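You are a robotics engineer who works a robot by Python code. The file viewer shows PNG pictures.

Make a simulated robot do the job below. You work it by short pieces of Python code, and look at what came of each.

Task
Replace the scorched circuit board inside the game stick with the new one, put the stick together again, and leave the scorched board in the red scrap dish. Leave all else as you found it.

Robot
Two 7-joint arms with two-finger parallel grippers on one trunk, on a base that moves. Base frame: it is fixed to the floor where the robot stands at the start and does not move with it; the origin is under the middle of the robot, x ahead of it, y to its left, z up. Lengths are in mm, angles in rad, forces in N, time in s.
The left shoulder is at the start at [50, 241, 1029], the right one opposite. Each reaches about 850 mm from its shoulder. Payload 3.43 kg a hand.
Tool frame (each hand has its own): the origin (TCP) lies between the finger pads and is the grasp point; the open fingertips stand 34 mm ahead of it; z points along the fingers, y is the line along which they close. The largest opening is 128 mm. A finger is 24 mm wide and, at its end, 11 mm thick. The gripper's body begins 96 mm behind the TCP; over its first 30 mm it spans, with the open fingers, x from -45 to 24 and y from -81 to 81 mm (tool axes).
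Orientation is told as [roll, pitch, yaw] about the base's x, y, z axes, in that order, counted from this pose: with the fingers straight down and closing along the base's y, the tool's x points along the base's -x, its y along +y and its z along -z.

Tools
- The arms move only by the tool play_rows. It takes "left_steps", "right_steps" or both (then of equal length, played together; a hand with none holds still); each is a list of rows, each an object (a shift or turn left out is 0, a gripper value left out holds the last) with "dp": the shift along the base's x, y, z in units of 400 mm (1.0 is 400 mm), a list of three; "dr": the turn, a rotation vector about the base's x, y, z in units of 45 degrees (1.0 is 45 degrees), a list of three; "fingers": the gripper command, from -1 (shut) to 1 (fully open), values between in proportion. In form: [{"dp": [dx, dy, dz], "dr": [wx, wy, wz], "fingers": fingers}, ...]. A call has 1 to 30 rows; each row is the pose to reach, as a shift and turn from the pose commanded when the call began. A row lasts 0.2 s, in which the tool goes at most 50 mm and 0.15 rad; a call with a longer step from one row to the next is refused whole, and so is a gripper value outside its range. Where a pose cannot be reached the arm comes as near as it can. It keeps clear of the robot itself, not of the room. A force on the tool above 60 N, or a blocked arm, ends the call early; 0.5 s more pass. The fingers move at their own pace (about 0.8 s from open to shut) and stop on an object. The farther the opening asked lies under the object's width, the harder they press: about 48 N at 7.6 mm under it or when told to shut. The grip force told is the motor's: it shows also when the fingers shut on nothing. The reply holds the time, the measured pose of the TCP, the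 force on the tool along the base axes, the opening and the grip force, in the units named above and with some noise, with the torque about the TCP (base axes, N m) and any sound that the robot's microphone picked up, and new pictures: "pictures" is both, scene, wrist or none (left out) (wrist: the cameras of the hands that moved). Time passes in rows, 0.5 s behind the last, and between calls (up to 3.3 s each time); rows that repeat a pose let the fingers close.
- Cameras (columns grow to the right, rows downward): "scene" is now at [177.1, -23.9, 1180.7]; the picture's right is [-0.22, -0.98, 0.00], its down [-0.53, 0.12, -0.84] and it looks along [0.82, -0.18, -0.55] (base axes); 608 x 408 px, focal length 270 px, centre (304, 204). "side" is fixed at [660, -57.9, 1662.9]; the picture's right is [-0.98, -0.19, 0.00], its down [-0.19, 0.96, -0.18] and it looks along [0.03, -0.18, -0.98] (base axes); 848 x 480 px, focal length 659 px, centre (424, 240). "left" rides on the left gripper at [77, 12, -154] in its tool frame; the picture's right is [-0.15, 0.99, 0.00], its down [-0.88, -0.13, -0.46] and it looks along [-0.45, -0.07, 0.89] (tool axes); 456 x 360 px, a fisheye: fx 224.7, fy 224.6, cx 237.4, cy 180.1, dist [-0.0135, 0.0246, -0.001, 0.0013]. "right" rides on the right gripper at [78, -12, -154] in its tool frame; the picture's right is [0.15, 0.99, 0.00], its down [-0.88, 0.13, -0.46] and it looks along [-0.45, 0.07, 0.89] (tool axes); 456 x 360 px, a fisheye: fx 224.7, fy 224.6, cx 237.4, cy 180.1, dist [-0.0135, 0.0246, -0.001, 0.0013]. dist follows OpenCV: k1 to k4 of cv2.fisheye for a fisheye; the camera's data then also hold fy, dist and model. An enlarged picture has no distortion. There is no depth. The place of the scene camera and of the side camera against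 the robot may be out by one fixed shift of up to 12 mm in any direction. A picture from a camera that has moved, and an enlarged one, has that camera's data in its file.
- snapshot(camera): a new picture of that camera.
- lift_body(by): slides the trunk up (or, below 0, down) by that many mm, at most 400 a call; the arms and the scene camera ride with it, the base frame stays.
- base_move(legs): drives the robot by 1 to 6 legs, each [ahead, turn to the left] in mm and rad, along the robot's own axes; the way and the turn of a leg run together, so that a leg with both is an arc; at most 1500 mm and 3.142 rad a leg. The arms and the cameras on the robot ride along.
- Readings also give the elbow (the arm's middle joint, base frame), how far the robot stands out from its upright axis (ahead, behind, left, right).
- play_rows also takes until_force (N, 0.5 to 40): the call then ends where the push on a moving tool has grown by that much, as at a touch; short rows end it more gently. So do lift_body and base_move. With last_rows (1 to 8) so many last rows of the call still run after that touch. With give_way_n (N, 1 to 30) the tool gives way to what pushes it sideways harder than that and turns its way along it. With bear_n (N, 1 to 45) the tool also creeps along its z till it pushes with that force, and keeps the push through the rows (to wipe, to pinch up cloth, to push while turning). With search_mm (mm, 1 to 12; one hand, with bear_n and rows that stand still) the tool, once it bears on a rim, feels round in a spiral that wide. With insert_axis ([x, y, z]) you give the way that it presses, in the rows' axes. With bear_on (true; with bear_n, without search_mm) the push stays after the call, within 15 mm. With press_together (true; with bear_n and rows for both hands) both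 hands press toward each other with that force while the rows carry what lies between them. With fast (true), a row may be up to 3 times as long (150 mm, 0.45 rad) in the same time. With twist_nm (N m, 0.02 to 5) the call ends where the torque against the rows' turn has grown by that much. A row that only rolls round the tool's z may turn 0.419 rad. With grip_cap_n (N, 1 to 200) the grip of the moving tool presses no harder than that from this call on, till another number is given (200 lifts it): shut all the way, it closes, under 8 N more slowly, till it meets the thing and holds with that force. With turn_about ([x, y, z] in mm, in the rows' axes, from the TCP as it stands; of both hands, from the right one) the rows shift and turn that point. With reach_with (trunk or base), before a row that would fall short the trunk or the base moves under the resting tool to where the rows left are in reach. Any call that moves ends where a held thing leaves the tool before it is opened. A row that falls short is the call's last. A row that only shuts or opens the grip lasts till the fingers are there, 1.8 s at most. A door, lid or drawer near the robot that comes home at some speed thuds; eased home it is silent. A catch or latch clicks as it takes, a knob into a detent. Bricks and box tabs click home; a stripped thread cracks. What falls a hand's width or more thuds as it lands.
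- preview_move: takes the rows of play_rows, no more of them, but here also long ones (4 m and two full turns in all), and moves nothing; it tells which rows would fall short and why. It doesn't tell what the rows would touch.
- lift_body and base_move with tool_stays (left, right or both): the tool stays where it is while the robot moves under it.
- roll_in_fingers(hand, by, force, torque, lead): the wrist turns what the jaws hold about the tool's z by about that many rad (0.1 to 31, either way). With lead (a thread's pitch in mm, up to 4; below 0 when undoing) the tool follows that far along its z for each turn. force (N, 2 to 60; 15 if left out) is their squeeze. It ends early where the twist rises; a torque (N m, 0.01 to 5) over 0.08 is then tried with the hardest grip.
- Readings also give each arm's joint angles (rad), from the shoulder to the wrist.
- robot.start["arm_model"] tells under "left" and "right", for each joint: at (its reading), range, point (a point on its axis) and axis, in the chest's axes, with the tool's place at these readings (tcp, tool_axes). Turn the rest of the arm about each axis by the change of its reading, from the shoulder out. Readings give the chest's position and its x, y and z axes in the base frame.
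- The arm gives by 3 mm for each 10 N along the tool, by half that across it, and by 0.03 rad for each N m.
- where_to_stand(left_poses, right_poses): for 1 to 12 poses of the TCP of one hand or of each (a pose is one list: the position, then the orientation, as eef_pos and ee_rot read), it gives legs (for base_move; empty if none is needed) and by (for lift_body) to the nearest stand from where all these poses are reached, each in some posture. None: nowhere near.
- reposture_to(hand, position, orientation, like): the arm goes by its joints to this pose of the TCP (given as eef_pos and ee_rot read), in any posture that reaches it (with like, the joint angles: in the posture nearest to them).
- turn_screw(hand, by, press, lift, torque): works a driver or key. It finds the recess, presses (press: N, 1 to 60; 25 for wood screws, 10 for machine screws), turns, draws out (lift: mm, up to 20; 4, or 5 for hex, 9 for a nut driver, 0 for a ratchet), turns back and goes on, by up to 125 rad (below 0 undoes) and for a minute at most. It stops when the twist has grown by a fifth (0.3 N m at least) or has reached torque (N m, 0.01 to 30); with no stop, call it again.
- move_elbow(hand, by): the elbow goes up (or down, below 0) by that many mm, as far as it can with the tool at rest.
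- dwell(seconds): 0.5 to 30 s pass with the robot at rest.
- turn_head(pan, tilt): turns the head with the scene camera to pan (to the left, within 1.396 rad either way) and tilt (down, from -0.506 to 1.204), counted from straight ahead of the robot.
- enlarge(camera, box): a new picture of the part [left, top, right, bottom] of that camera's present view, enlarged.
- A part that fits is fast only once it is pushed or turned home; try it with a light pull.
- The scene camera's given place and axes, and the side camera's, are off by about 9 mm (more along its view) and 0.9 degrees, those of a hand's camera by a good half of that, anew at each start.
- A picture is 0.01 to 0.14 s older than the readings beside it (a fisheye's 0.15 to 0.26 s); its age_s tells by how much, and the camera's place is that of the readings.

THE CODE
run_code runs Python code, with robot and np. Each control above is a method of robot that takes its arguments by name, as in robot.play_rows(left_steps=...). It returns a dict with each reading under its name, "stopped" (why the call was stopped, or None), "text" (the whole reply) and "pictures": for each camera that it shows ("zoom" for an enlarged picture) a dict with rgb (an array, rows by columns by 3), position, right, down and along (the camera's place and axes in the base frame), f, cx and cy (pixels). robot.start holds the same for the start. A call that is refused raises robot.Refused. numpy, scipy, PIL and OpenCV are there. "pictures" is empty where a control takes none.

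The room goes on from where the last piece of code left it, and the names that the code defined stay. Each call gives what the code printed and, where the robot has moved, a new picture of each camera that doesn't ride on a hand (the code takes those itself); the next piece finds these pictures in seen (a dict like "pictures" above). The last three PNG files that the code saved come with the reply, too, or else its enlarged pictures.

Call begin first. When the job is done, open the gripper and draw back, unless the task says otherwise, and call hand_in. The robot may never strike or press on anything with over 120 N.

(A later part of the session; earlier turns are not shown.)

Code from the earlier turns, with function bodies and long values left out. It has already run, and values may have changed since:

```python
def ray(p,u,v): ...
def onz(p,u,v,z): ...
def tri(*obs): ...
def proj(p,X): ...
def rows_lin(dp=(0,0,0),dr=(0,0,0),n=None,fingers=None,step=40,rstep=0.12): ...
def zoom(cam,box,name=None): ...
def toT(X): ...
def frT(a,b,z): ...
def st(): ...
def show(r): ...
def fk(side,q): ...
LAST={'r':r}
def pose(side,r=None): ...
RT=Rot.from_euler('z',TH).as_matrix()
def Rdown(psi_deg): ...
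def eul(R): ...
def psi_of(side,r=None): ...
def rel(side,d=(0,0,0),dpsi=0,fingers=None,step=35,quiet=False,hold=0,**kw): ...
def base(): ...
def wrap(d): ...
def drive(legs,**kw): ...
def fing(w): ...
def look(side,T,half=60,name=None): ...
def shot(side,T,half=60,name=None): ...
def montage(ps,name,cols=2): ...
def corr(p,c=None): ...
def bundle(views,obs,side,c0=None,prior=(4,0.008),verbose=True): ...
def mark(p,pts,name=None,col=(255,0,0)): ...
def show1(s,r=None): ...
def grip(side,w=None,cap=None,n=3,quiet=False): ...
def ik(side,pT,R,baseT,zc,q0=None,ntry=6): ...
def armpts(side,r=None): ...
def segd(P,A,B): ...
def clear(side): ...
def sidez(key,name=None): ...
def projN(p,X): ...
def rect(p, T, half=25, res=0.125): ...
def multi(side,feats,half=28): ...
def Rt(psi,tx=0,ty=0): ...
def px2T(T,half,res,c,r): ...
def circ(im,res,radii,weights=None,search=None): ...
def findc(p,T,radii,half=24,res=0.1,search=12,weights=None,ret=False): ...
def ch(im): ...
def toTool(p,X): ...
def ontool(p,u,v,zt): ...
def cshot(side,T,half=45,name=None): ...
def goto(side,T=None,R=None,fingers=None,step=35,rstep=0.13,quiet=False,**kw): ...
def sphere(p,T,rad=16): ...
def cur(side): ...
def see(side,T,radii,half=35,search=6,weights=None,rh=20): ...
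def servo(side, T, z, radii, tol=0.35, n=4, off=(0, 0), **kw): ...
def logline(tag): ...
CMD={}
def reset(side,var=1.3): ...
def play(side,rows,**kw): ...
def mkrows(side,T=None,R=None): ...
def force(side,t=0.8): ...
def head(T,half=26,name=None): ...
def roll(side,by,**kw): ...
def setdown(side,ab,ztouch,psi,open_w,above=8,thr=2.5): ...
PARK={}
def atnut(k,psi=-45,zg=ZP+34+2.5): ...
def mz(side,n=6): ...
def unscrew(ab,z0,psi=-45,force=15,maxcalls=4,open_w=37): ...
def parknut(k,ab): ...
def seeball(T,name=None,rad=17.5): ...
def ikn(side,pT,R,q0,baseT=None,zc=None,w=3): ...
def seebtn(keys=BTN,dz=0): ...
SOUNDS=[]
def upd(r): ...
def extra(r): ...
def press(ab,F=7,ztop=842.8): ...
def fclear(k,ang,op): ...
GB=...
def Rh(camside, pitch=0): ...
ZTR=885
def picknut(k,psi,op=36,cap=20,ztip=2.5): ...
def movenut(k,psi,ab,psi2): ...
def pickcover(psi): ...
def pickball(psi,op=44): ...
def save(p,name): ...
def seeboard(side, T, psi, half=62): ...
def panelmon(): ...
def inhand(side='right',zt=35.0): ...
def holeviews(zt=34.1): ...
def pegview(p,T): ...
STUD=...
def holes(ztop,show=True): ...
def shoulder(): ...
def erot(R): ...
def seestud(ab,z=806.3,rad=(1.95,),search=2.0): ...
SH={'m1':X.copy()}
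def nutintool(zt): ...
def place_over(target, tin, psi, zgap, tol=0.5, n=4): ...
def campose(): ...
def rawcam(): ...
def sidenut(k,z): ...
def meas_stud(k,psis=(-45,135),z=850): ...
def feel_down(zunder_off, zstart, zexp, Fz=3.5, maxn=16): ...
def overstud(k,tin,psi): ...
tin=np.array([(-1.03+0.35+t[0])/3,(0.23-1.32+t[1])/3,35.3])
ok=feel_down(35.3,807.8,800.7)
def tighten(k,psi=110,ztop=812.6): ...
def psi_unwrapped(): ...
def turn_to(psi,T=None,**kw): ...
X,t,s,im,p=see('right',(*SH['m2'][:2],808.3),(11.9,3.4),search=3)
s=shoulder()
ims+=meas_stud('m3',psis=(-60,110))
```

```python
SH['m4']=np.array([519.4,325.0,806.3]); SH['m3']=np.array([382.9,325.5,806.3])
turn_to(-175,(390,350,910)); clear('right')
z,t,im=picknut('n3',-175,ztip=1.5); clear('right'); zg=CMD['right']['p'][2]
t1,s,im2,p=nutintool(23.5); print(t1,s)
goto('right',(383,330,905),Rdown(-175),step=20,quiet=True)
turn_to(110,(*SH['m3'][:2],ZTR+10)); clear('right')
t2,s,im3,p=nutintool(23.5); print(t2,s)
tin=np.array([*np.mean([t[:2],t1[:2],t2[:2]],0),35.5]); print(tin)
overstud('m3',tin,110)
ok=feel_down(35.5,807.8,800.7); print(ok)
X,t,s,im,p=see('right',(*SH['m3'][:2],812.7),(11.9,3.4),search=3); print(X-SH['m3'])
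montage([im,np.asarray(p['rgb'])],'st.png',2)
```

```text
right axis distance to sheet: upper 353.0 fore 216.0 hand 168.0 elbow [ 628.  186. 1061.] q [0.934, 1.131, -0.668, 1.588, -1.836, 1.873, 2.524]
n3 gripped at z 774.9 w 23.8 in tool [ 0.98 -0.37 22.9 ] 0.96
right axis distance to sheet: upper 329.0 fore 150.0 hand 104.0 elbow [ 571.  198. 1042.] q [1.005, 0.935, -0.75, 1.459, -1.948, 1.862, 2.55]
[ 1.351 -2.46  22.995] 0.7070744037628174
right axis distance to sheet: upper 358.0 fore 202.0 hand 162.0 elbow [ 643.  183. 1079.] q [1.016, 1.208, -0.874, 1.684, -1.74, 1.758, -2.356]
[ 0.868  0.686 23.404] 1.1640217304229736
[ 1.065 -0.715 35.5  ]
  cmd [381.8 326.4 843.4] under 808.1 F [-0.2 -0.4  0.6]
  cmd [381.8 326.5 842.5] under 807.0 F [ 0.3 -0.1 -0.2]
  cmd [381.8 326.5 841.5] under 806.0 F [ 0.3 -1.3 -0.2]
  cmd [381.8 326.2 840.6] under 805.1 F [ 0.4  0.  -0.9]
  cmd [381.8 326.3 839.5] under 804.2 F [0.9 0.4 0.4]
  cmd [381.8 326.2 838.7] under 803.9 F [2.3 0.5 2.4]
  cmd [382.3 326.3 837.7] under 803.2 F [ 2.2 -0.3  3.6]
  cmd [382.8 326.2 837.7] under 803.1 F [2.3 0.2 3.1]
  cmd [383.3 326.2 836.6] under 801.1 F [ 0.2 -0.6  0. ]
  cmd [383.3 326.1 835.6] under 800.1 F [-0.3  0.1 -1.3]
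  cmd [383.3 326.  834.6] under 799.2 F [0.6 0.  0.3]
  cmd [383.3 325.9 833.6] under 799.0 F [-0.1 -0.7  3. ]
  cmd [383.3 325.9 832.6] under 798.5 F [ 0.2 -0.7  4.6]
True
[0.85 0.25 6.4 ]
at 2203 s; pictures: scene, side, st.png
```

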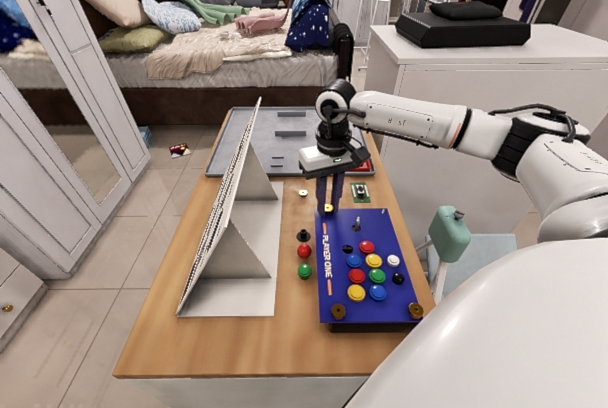

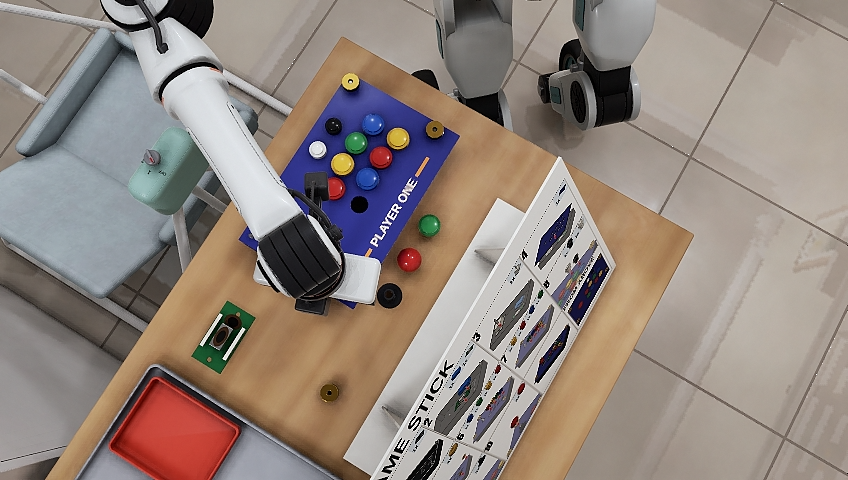

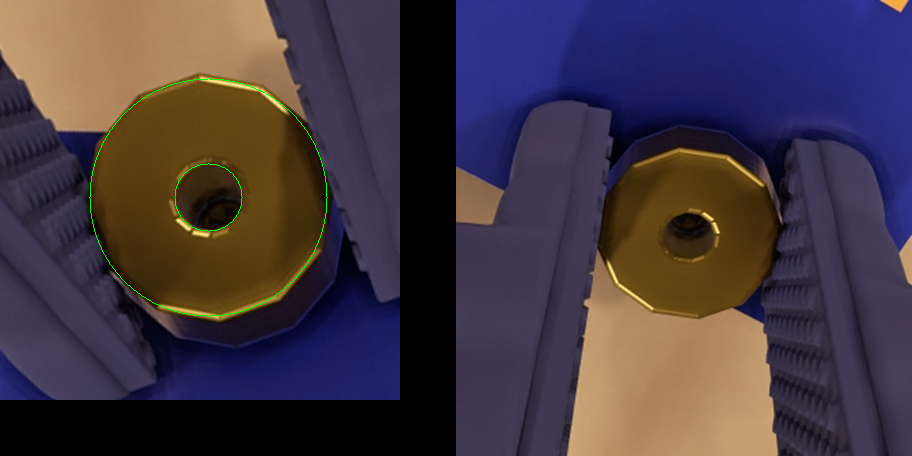

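```python
def tighten(k,psi=110):
    ab=CMD['right']['p'][:2].copy(); z0=CMD['right']['p'][2]+1.5; tot=0
    r=roll('right',7.0,force=15,lead=1.0); tot+=r['fingers rolled']; clear('right')
    for by in (14.0,12.0):
        if r['stopped']: break
        turn_to(psi,(*ab,z0+1.5-tot/6.283*0.5))
        r=roll('right',by,force=15,lead=1.0); tot+=r['fingers rolled']; clear('right')
    print(k,'turns',round(tot/6.283,2),r['stopped']); return r
r=tighten('m3')
rel('right',(0,0,12),step=4,quiet=True)
X,t,s,im,p=see('right',(*SH['m3'][:2],808.3),(11.9,3.4),search=3); print(X-SH['m3'],s)
montage([im,np.asarray(p['rgb'])],'st.png',2)
```

```text
right T [383.7 324.1 833.4] rp [0.002, -0.005] psi -111.0 F [-0.2  0.2  0. ] M [ 0.   -0.01 -0.01] w 37.7 g 0.1  fingers rolled: 6.999 | strokes: 3
right axis distance to sheet: upper 356.0 fore 171.0 hand 161.0 elbow [ 640.  174. 1042.] q [0.756, 1.141, -0.71, 1.658, -1.869, 1.688, 1.464]
right T [383.5 325.9 831.8] rp [-0.005, 0.001] psi -152.3 F [-0.5  0.  -0.7] M [-0.02 -0.01  0.02] w 38.3 g 0.1  fingers rolled: 13.998 | strokes: 5
right axis distance to sheet: upper 356.0 fore 172.0 hand 162.0 elbow [ 641.  172. 1036.] q [0.717, 1.131, -0.663, 1.669, -1.892, 1.695, 2.185]
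right T [384.2 325.7 833.9] rp [0.003, -0.002] psi -88.1 F [ 0.9  0.1 -0.2] M [0.   0.02 0.  ] w 37.3 g 0.0 STOP:it turns too hard, or the strokes slip, at about 0.33 N m fingers rolled: 5.55 | strokes: 5
right axis distance to sheet: upper 356.0 fore 171.0 hand 161.0 elbow [ 641.  175. 1044.] q [0.77, 1.147, -0.731, 1.66, -1.864, 1.679, 1.07]
m3 turns 4.23 it turns too hard, or the strokes slip, at about 0.33 N m
[0.45 1.05 2.  ] 1.541008472442627
at 2311 s; pictures: scene, side, st.png
```

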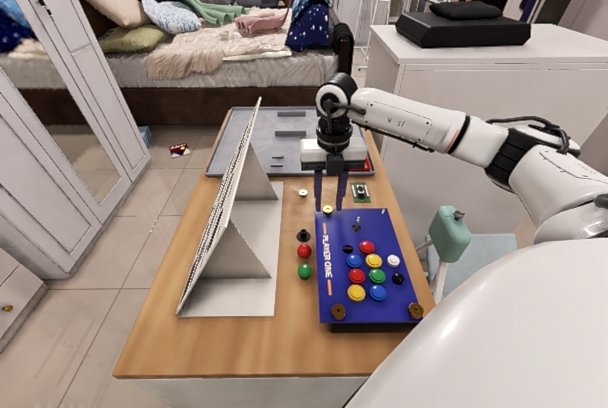

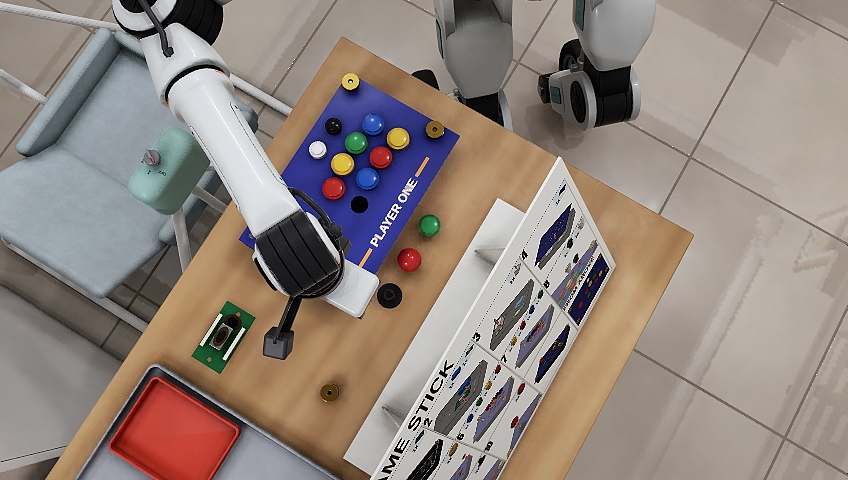

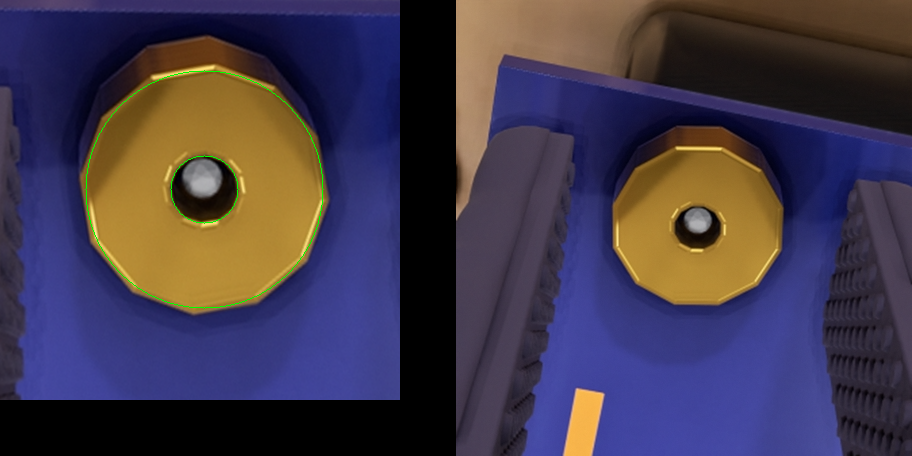

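```python
rel('right',(0,0,50),step=10,quiet=True)
r=upd(robot.move_elbow(hand='right',by=90)); reset('right'); clear('right')
turn_to(-175,(375,420,895)); clear('right')
z,t,im=picknut('n4',-175,ztip=1.5); clear('right')
t1,s,im2,p=nutintool(23.5); print(t1,s)
goto('right',(450,400,915),Rdown(-175),step=20,quiet=True)
turn_to(110,(519,340,915)); clear('right')
goto('right',(*SH['m4'][:2],ZTR),Rdown(110),step=15,quiet=True)
t2,s,im3,p=nutintool(23.5); print(t2,s)
tin=np.array([np.mean([t[0],t1[0],t2[0]])*0.7,np.mean([t[1],t1[1],t2[1]])*0.3,35.5]); print(tin)
overstud('m4',tin,110)
ok=feel_down(35.5,807.8,800.0); print(ok)
X,t,s,im,p=see('right',(*SH['m4'][:2],812.7),(11.9,3.4),search=3); print(X-SH['m4'])
montage([im,np.asarray(p['rgb'])],'st.png',2)
```

```text
right axis distance to sheet: upper 364.0 fore 199.0 hand 160.0 elbow [ 647.  185. 1144.] q [1.644, 1.265, -1.684, 1.679, -1.553, 1.527, 1.117]
right axis distance to sheet: upper 350.0 fore 193.0 hand 153.0 elbow [ 588.  207. 1144.] q [1.597, 1.065, -1.649, 1.187, -1.543, 1.527, 2.34]
n4 gripped at z 775.8 w 23.4 in tool [-0.02 -0.03 23.8 ] 0.91
right axis distance to sheet: upper 316.0 fore 150.0 hand 104.0 elbow [ 515.  218. 1135.] q [1.55, 0.826, -1.611, 0.836, -1.541, 1.52, 2.231]
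[ 1.285 -1.576 22.991] 0.9067732095718384
right axis distance to sheet: upper 367.0 fore 328.0 hand 297.0 elbow [ 730.  125. 1146.] q [1.405, 1.6, -1.388, 1.705, -1.564, 1.587, -2.642]
[-0.033 -0.768 23.701] 1.1471251249313354
[ 0.287 -0.237 35.5  ]
  cmd [519.2 325.2 843.3] under 807.8 F [-0.5  0.5 -0.1]
  cmd [519.3 325.2 842.3] under 806.9 F [-0.6  1.   0.2]
  cmd [519.2 325.4 841.3] under 805.8 F [ 1.2 -0.1 -0.6]
  cmd [519.4 325.4 840.3] under 805.0 F [0.7 1.1 0.8]
  cmd [519.5 325.6 839.4] under 803.9 F [-0.3  0.1 -1.3]
  cmd [519.5 325.6 838.4] under 803.3 F [ 0.3 -3.1  1.1]
  cmd [519.6 325.  837.5] under 802.2 F [ 0.1 -0.1  0.7]
  cmd [519.5 324.9 836.6] under 801.1 F [-0.7 -1.  -2.5]
  cmd [519.4 324.7 835.7] under 800.3 F [0.1 2.7 0.5]
  cmd [519.4 325.2 834.8] under 799.9 F [0.6 0.1 2. ]
  cmd [519.4 325.2 833.8] under 799.6 F [1.8 0.7 4.2]
True
[ 0.85 -0.25  6.4 ]
at 2357 s; pictures: scene, side, st.png
```

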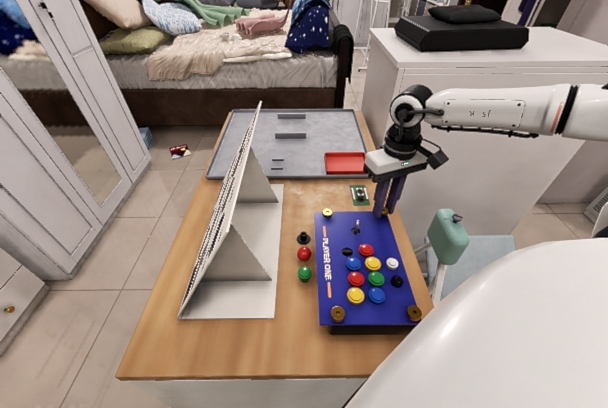

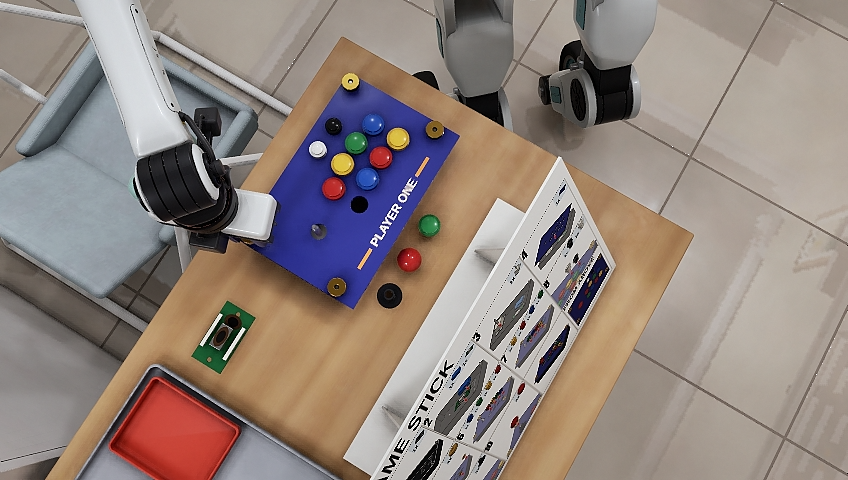

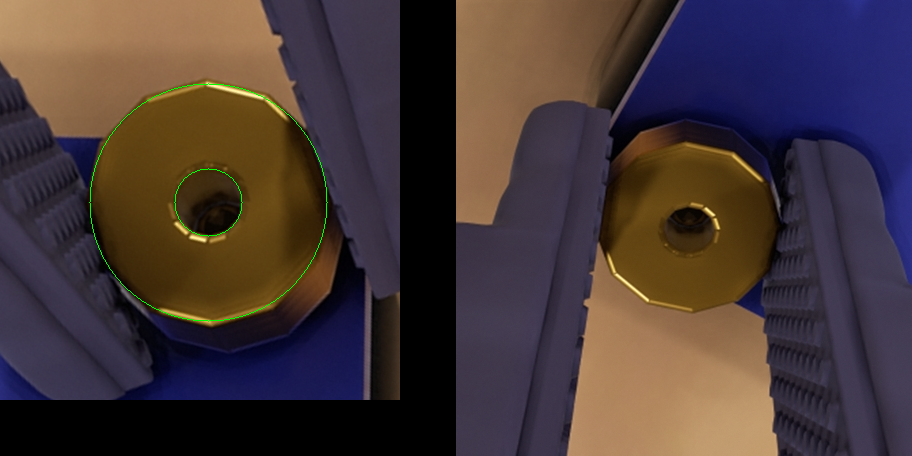

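```python
r=tighten('m4',psi=100)
rel('right',(0,0,12),step=4,quiet=True)
X,t,s,im,p=see('right',(*SH['m4'][:2],808.3),(11.9,3.4),search=3); print(X-SH['m4'],s)
rel('right',(0,0,65),step=12,quiet=True)
montage([im,np.asarray(p['rgb'])],'st.png',2)
```

```text
right T [519.2 324.9 835.3] rp [0.001, 0.002] psi -111.5 F [-0.2 -0.2 -0.4] M [0.01 0.   0.02] w 37.7 g 0.1  fingers rolled: 6.999 | strokes: 3
right axis distance to sheet: upper 367.0 fore 302.0 hand 297.0 elbow [ 731.  124. 1147.] q [0.866, 1.609, -1.119, 1.747, -1.592, 1.318, 1.258]
right T [519.2 323.4 831.9] rp [-0.001, 0.0] psi 197.0 F [ 0.8 -0.1 -1.1] M [-0.03  0.01  0.02] w 37.7 g 0.0  fingers rolled: 13.998 | strokes: 5
right axis distance to sheet: upper 367.0 fore 303.0 hand 298.0 elbow [ 729.  126. 1156.] q [0.379, 1.63, -0.665, 1.744, -1.564, 1.278, 2.155]
right T [519.1 324.8 835.2] rp [0.006, 0.0] psi 69.3 F [-0.4  0.1  0.7] M [-0.01  0.02  0.03] w 37.7 g 0.0 STOP:it turns too hard, or the strokes slip, at about 0.33 N m fingers rolled: 5.794 | strokes: 6
right axis distance to sheet: upper 367.0 fore 304.0 hand 298.0 elbow [ 728.  126. 1161.] q [0.267, 1.646, -0.562, 1.747, -1.548, 1.264, -1.899]
m4 turns 4.26 it turns too hard, or the strokes slip, at about 0.33 N m
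[-0.85 -1.05  2.  ] 1.4654839038848877
at 2476 s; pictures: scene, side, st.png
```

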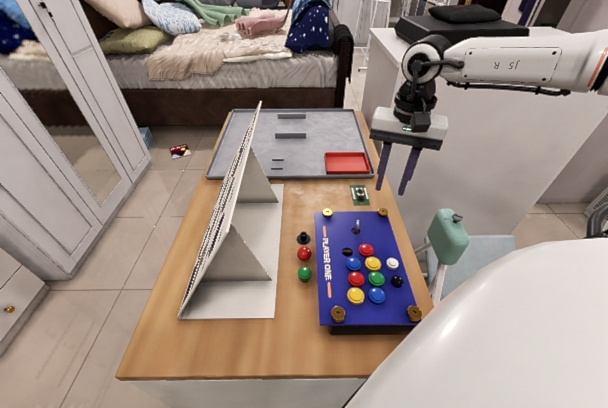

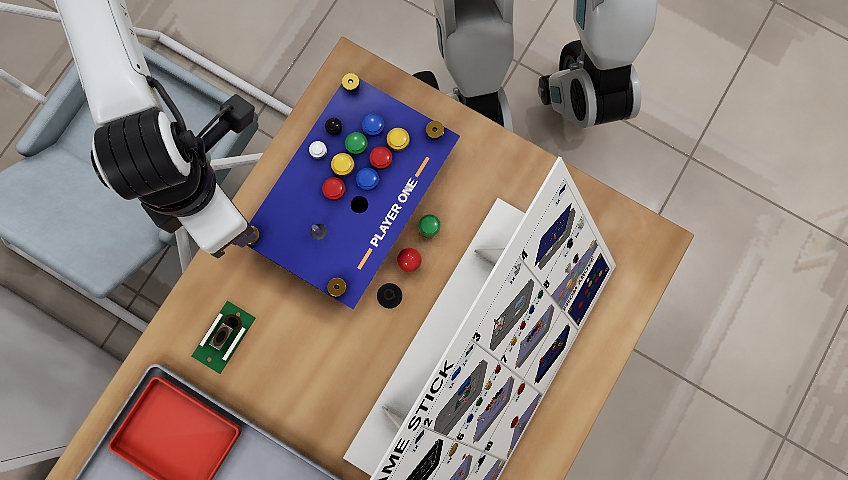

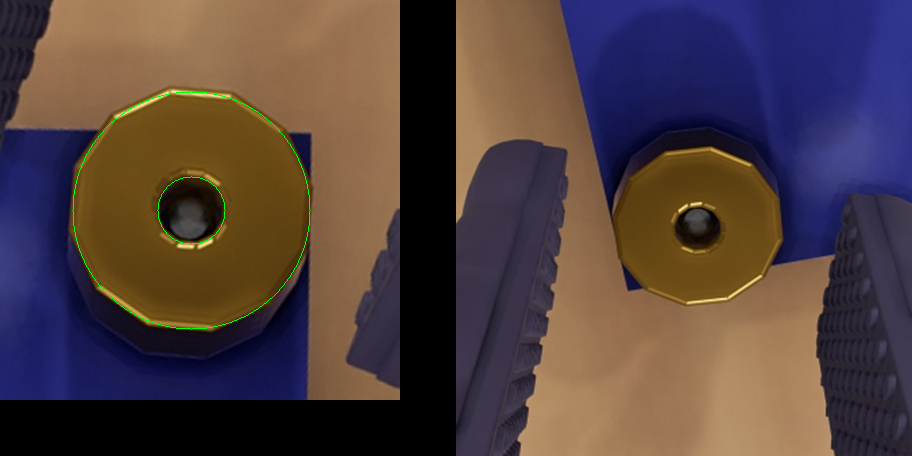

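```python
r=upd(robot.move_elbow(hand='right',by=0.1)) if False else None
goto('right',(440,240,915),Rdown(69),step=20,quiet=True)
HG=[];ims=[]
ab=np.array([418.6,215.0])
for ps in (137,47,-43):
    turn_to(ps,(*ab,895))
    goto('right',(*ab,875),Rdown(ps),step=10,quiet=True)
    X,t,s,im,p=see('right',(*ab,796.3),(12.1,),search=6); print(ps,X,round(s,2)); HG.append(X); ims.append(im)
    goto('right',(*ab,895),Rdown(ps),step=10,quiet=True)
clear('right')
HOLE=0.5*(HG[0]+HG[2]); print(HOLE)
turn_to(-172,(385,190,895)); clear('right')
goto('right',(327,183,885),Rdown(-172),step=15,quiet=True)
goto('right',(327,183,830),Rdown(-172),step=10); clear('right')
X,t,s,im,p=see('right',(325,182,763),(14.8,),search=6); print(X,t,s); ims+=[im,np.asarray(p['rgb'])]
montage(ims,'st.png',5)
```

```text
137 [417.55 214.35 796.3 ] 0.92
47 [416.55 213.95 796.3 ] 0.91
-43 [417.25 213.95 796.3 ] 0.9
right axis distance to sheet: upper 368.0 fore 231.0 hand 198.0 elbow [ 707.  141. 1090.] q [0.316, 1.379, -0.267, 2.162, -1.691, 1.717, 0.557]
[417.4  214.15 796.3 ]
right axis distance to sheet: upper 365.0 fore 200.0 hand 162.0 elbow [ 674.  156. 1060.] q [0.539, 1.241, -0.463, 2.213, -1.74, 1.817, 2.957]
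right T [329.  182.  828.4] rp [0.002, 0.001] psi 187.8 F [ 0.1 -0.7 -0.1] M [ 0.03 -0.02  0.04] w 37.7 g 0.0  
right axis distance to sheet: upper 348.0 fore 117.0 hand 104.0 elbow [618. 157. 995.] q [0.555, 0.977, -0.621, 2.1, -1.998, 1.831, 2.983]
[323.15 185.55 763.  ] [-4.856 -4.278 65.805] 0.4996030628681183
at 2499 s; pictures: scene, side
```

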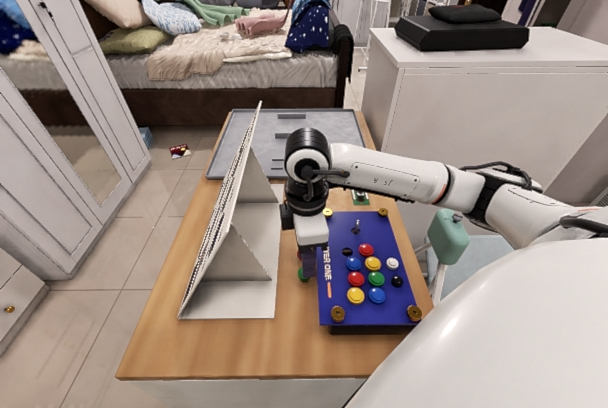

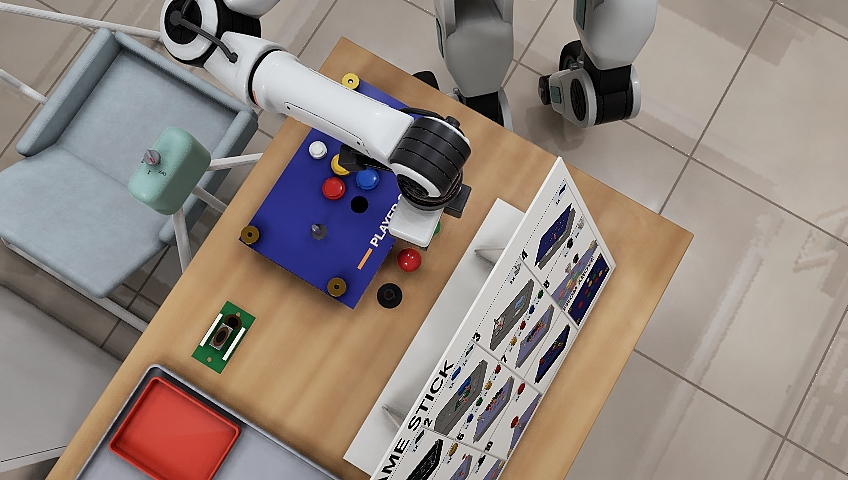

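```python
r=upd(robot.move_elbow(hand='right',by=80)); reset('right'); clear('right')
X,t,s,im,p=see('right',(325,182,763),(14.8,),search=6); print(X,t,s)
montage(ims[:3]+[im,np.asarray(p['rgb'])],'st.png',3)
print(PARK['g1'],GB if 'GB' in globals() else None)
```

```text
right axis distance to sheet: upper 350.0 fore 116.0 hand 104.0 elbow [ 622.  165. 1014.] q [0.635, 1.03, -0.731, 2.101, -1.957, 1.768, 3.012]
[323.45 185.65 763.  ] [-3.914 -3.751 66.104] 0.5027430057525635
[325.05 184.75 764.5 ] {'tcp': array([416.907, 364.474, 831.7  ]), 'cmd': array([416.44 , 364.016, 831.65 ])}
at 2500 s; pictures: scene, side, st.png
```

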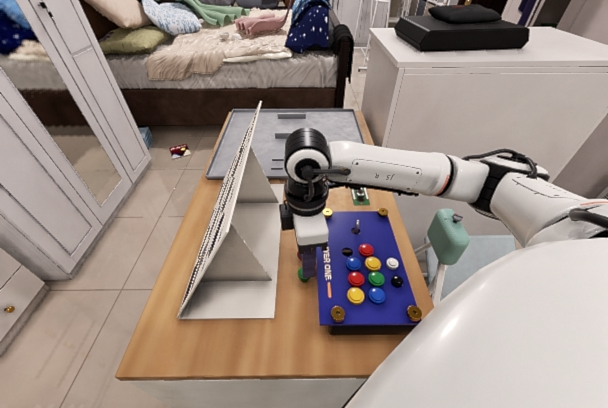

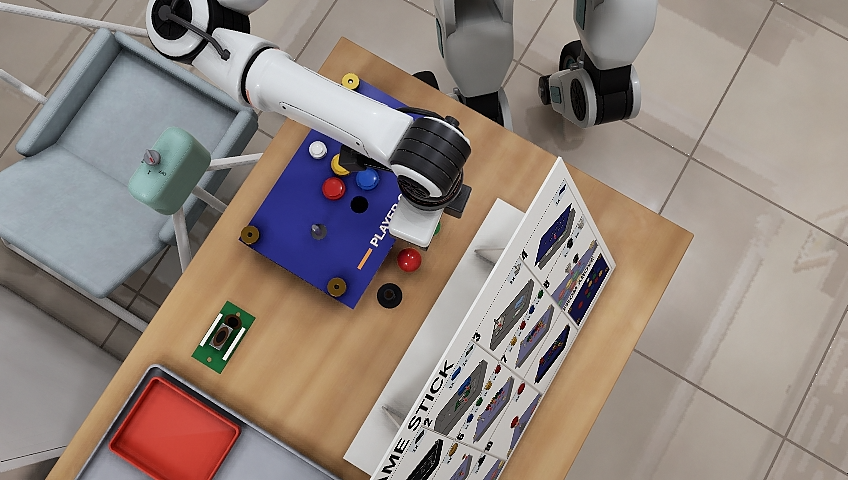

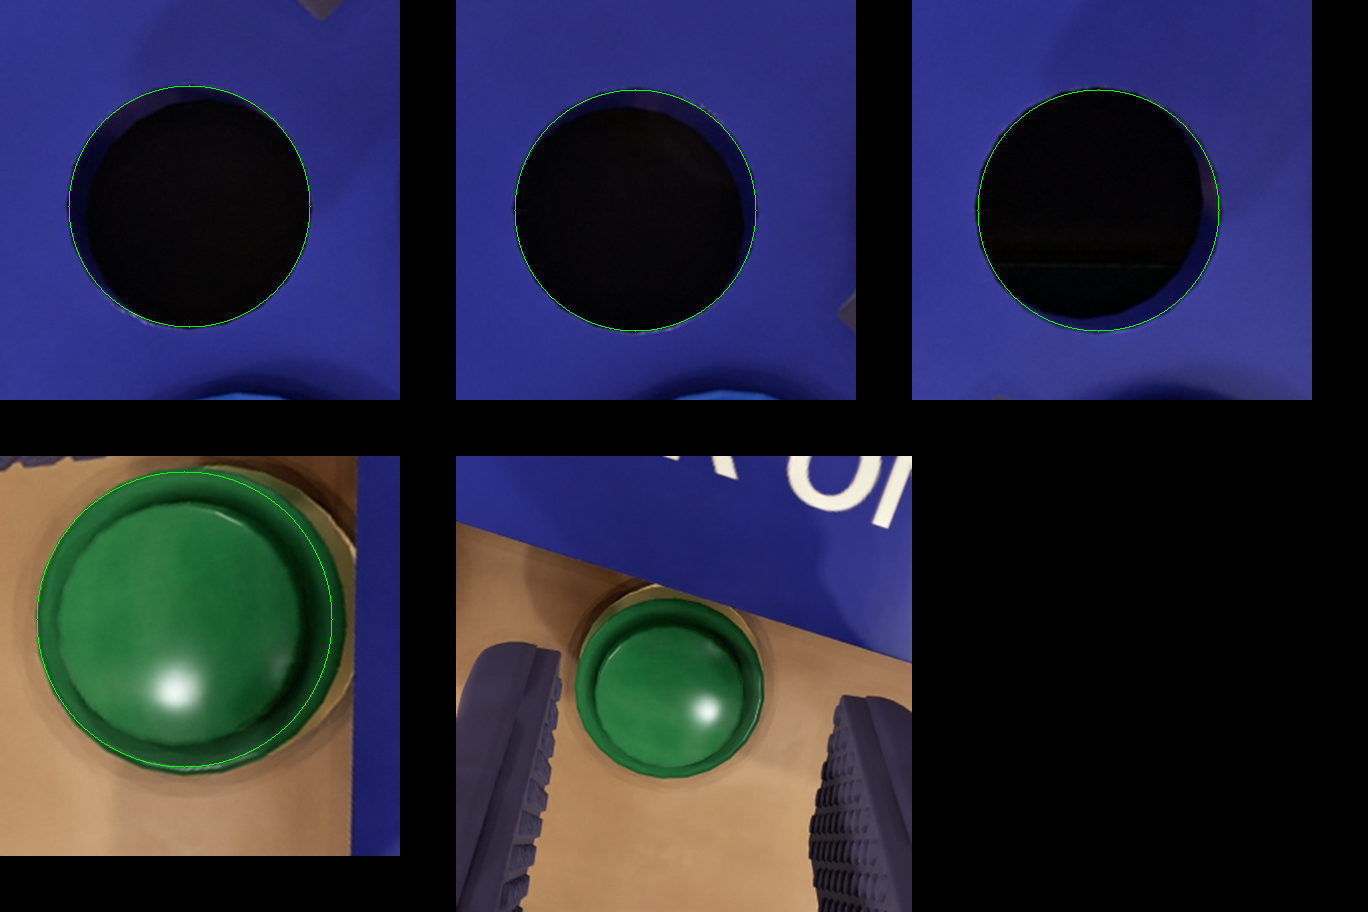

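```python
r=goto('right',(327.4,185.3,805),Rdown(-172),fingers=fing(39),step=6,until_force=4)
X,t,s,im,p=see('right',(325,185,764.5),(15.1,),search=3); print(X,t,s)
r=goto('right',(327.4,185.3,791.8),Rdown(-172),step=3,until_force=4)
if not r['stopped']:
    grip('right',None,7,quiet=True); grip('right',None,22); print(CMD['right']['p'],force('right'))
    X,t,s,im2,p2=see('right',(325,185,764.5),(15.1,),search=3); print(X,t,s)
    montage([im,im2,np.asarray(p2['rgb'])],'st.png',3)
```

```text
right T [327.3 185.3 806. ] rp [0.001, 0.0] psi 188.1 F [-0.3 -0.6 -0.7] M [-0.    0.01  0.05] w 38.6 g 0.1  
[325.45 185.15 764.5 ] [-1.996 -0.19  41.6  ] 0.7487870454788208
right T [325.8 186.1 791.8] rp [0.002, 0.0] psi 188.2 F [-0.   0.3 -0.6] M [-0.03  0.01 -0.02] w 38.6 g 0.0  
right T [326.  186.  791.9] rp [0.0, 0.001] psi 188.3 F [-0.3 -0.3 -0.5] M [-0.04  0.04 -0.02] w 29.2 g 21.6  
[326.856 185.563 791.8  ] (array([ 0.3, -0.3, -0.6]), array([ 0.013, -0.006, -0.01 ]))
[323.95 185.65 764.5 ] [-2.144  0.004 27.398] 0.6053969264030457
at 2508 s; pictures: scene, side, st.png
```

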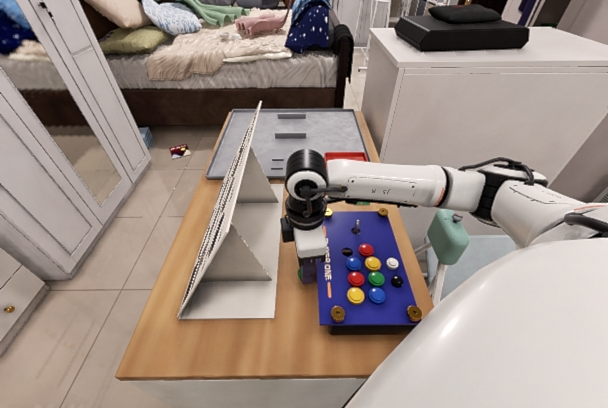

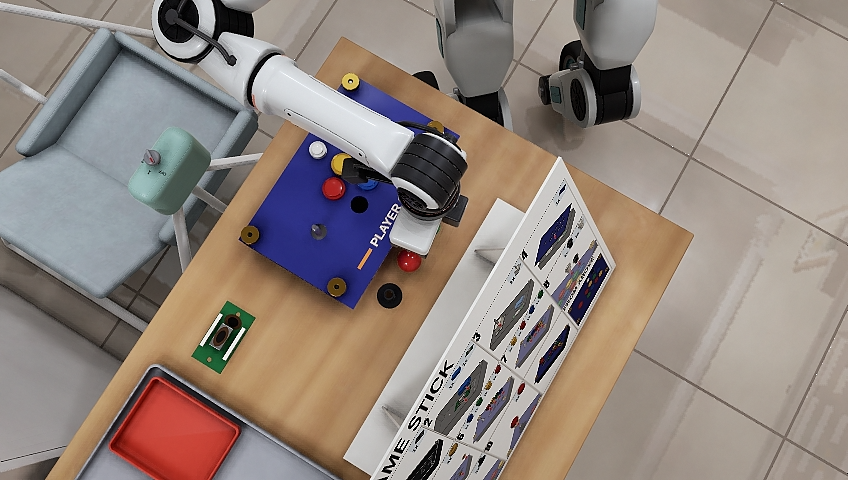

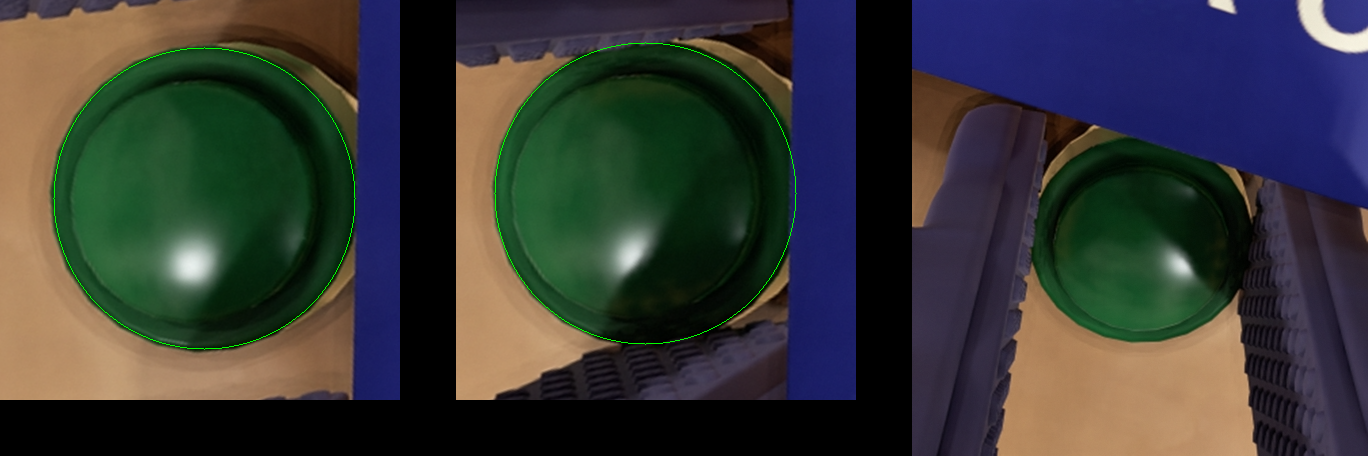

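```python
rel('right',(0,0,12),step=3,quiet=True)
goto('right',(327,185.5,890),Rdown(-172),step=12,quiet=True)
goto('right',(400,205,890),Rdown(-150),step=15,quiet=True)
turn_to(-43,(415.9,215.6,885)); 
r=upd(robot.move_elbow(hand='right',by=60)); reset('right'); clear('right')
tp,R=pose('right'); X,t,s,im,p=see('right',toT(tp+R@[-2,0,27.3]),(15.1,),search=3); print(t,s)
tin=np.array([(-2.0-2.14+t[0])/3,t[1]/3,51.8]); R=Rdown(-43); off=RT.T@(R@tin); T=np.array([*HOLE[:2],796.3])-off; print(T)
for dz,st in ((20,8),(12,4),(6,3),(2,2)): goto('right',(*T[:2],T[2]+dz),R,step=st,quiet=True)
ok=feel_down(51.8,0,781.5,Fz=3.0,maxn=7); print(ok)
tp,R=pose('right'); p2=cshot('right',toT(tp+R@[-2,0,35]),35)
montage([im,np.asarray(p2['rgb'])],'st.png',2)
```

```text
right axis distance to sheet: upper 369.0 fore 222.0 hand 193.0 elbow [ 707.  144. 1122.] q [0.707, 1.464, -0.757, 2.164, -1.669, 1.578, 0.586]
[-1.747 -1.265 27.294] 0.603053629398346
[416.252 215.797 848.1  ]
  cmd [416.3 215.6 849.9] under 798.1 F [ 0.9  0.2 -0.3]
  cmd [416.1 215.4 848.9] under 797.1 F [ 0.8 -0.1 -0.1]
  cmd [416.  215.3 848.1] under 796.5 F [-0.6 -0.1  0.8]
  cmd [416.1 215.3 847.2] under 795.6 F [0.4 0.9 0.6]
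  cmd [416.1 215.3 846.4] under 794.8 F [-0.4  1.2  0.6]
  cmd [416.1 215.6 845.4] under 793.6 F [-0.6  0.6 -0.9]
  cmd [416.1 215.8 844.3] under 792.7 F [-2.  -0.5  0.5]
False
at 2533 s; pictures: scene, side, st.png
```

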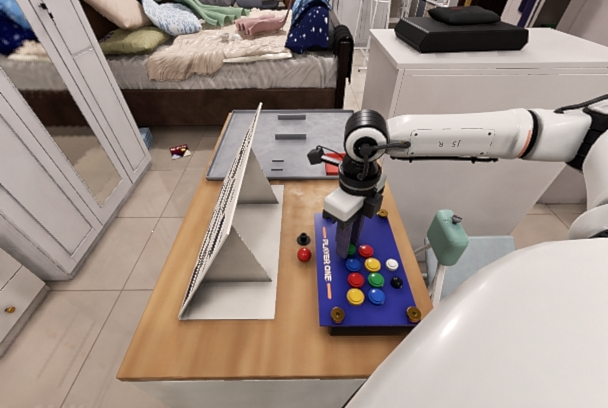

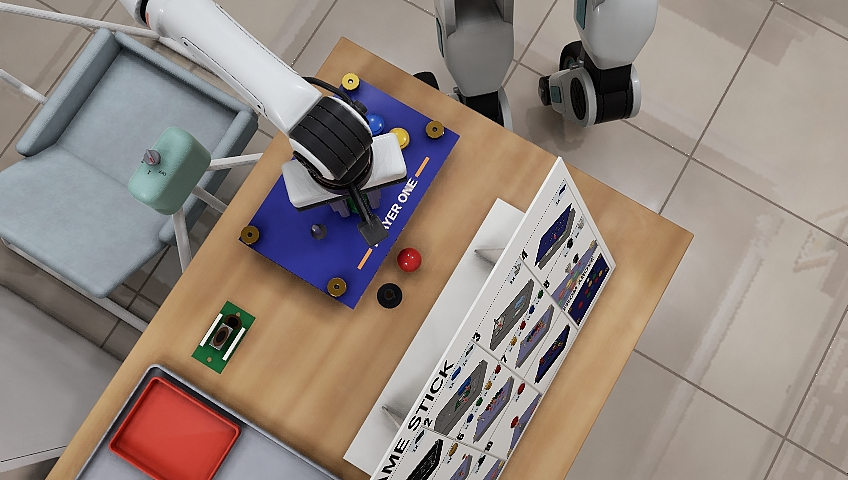

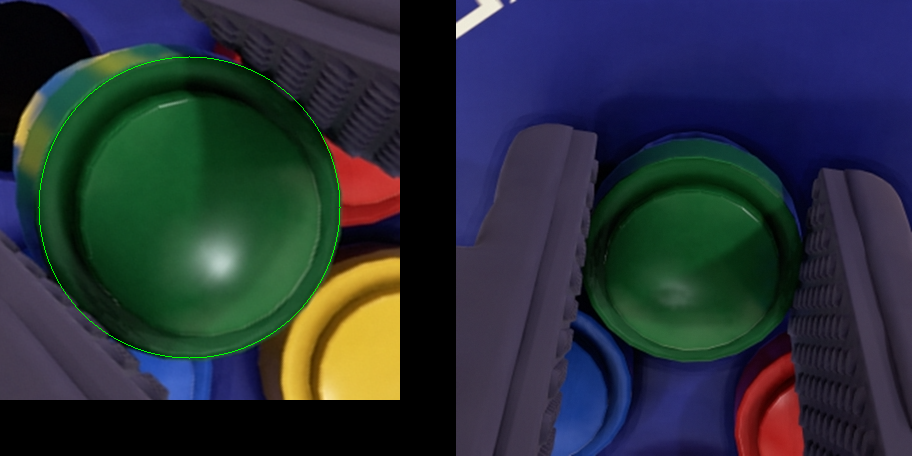

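```python
n0=len(SOUNDS)
for i in range(18):
    f,m=force('right',0.6); print('  cmd',CMD['right']['p'].round(1),'F',f)
    if f[2]>9 or (len(SOUNDS)>n0 and f[2]>4): break
    lat=np.clip(f[:2]*0.2,-0.6,0.6) if np.linalg.norm(f[:2])>1.3 else np.zeros(2)
    rel('right',(*lat,-1.0),hold=1,quiet=True)
print(SOUNDS[n0:])
tp,R=pose('right'); p2=cshot('right',toT(tp+R@[-2,0,35]),35,'st.png')
```

```text
cmd [415.6 215.8 843.2] F [-0.6 -0.  -0.5]
  cmd [415.6 215.8 842.2] F [ 0.   0.5 -1. ]
  cmd [415.7 215.8 841.1] F [-0.2 -0.2 -0.7]
  cmd [415.7 215.7 840.1] F [-0.3 -0.7 -0.9]
  cmd [415.6 215.9 839.2] F [ 0.8 -0.5 -0.1]
  cmd [415.5 216.  838.1] F [-0.2  0.  -0.1]
  cmd [415.5 216.2 837.1] F [ 0.1 -0.7 -0.5]
  cmd [415.6 216.1 836.2] F [-0.2  0.7 -0.3]
  cmd [415.6 216.1 835.1] F [ 0.1 -0.4 -0.3]
  cmd [415.6 216.  834.1] F [-0.3  0.3  0.6]
  cmd [415.5 216.1 833. ] F [ 1.4 -0.6  0. ]
   >> 2545.2 heard: snap
  cmd [415.6 216.  832.1] F [-0.5  0.7  2.2]
  cmd [415.5 216.  831.2] F [0.2 0.8 2. ]
  cmd [415.5 216.  830.2] F [-0.8 -0.3  6.9]
[(2545.2, 'heard: snap')]
at 2549 s; pictures: scene, side, st.png
```

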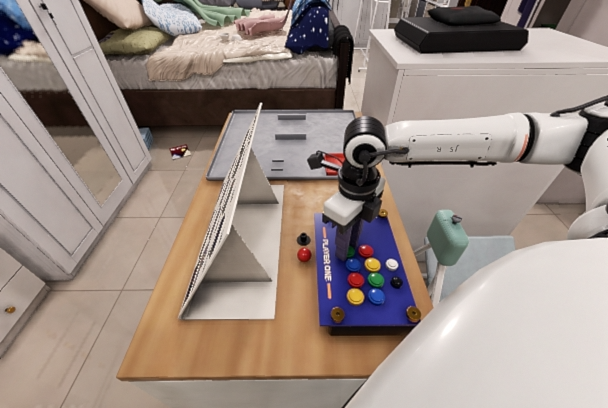

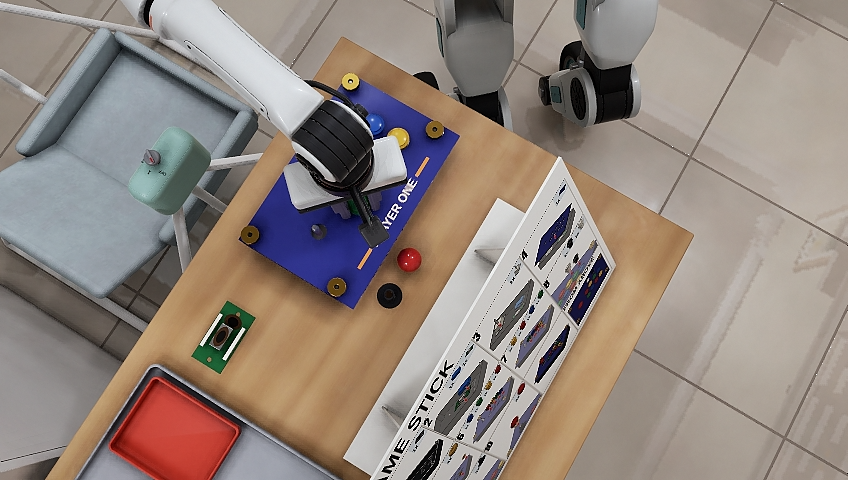

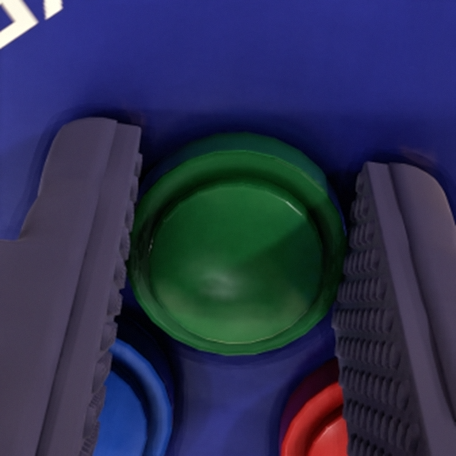

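```python
rel('right',(0,0,1.5),hold=1,quiet=True); grip('right',35); rel('right',(0,0,20),step=3,quiet=True); rel('right',(0,0,55),step=12,quiet=True)
print(SOUNDS)
ab=np.array([445.0,273.5]); SS=[]; ims=[]
for ps in (-43,137):
    turn_to(ps,(*ab,905))
    goto('right',(*ab,878),Rdown(ps),step=10,quiet=True)
    p=cshot('right',(*ab,831),22); X,s,im=findc(p,(*ab,831),(1.95,),half=12,res=0.06,search=3.5); print(ps,X,round(s,2)); SS.append(X); ims+=[im,np.asarray(p['rgb'])]
    goto('right',(*ab,905),Rdown(ps),step=10,quiet=True)
clear('right')
montage(ims,'st.png',2)
```

```text
right T [414.4 216.2 832.4] rp [0.0, -0.004] psi -43.1 F [0.5 0.3 0.2] M [-0.05  0.02  0.02] w 35.0 g 0.1  
[(1206.3, 'heard: snap'), (1213.5, 'heard: snap'), (1220.9, 'heard: snap'), (1228.3, 'heard: snap'), (1260.7, 'heard: pop'), (2545.2, 'heard: snap')]
-43 [445.63 274.61 831.  ] 0.73
137 [446.83 274.91 831.  ] 0.49
right axis distance to sheet: upper 369.0 fore 257.0 hand 223.0 elbow [ 713.  139. 1132.] q [0.675, 1.501, -0.66, 1.967, -1.613, 1.613, -2.787]
at 2566 s; pictures: scene, side, st.png
```

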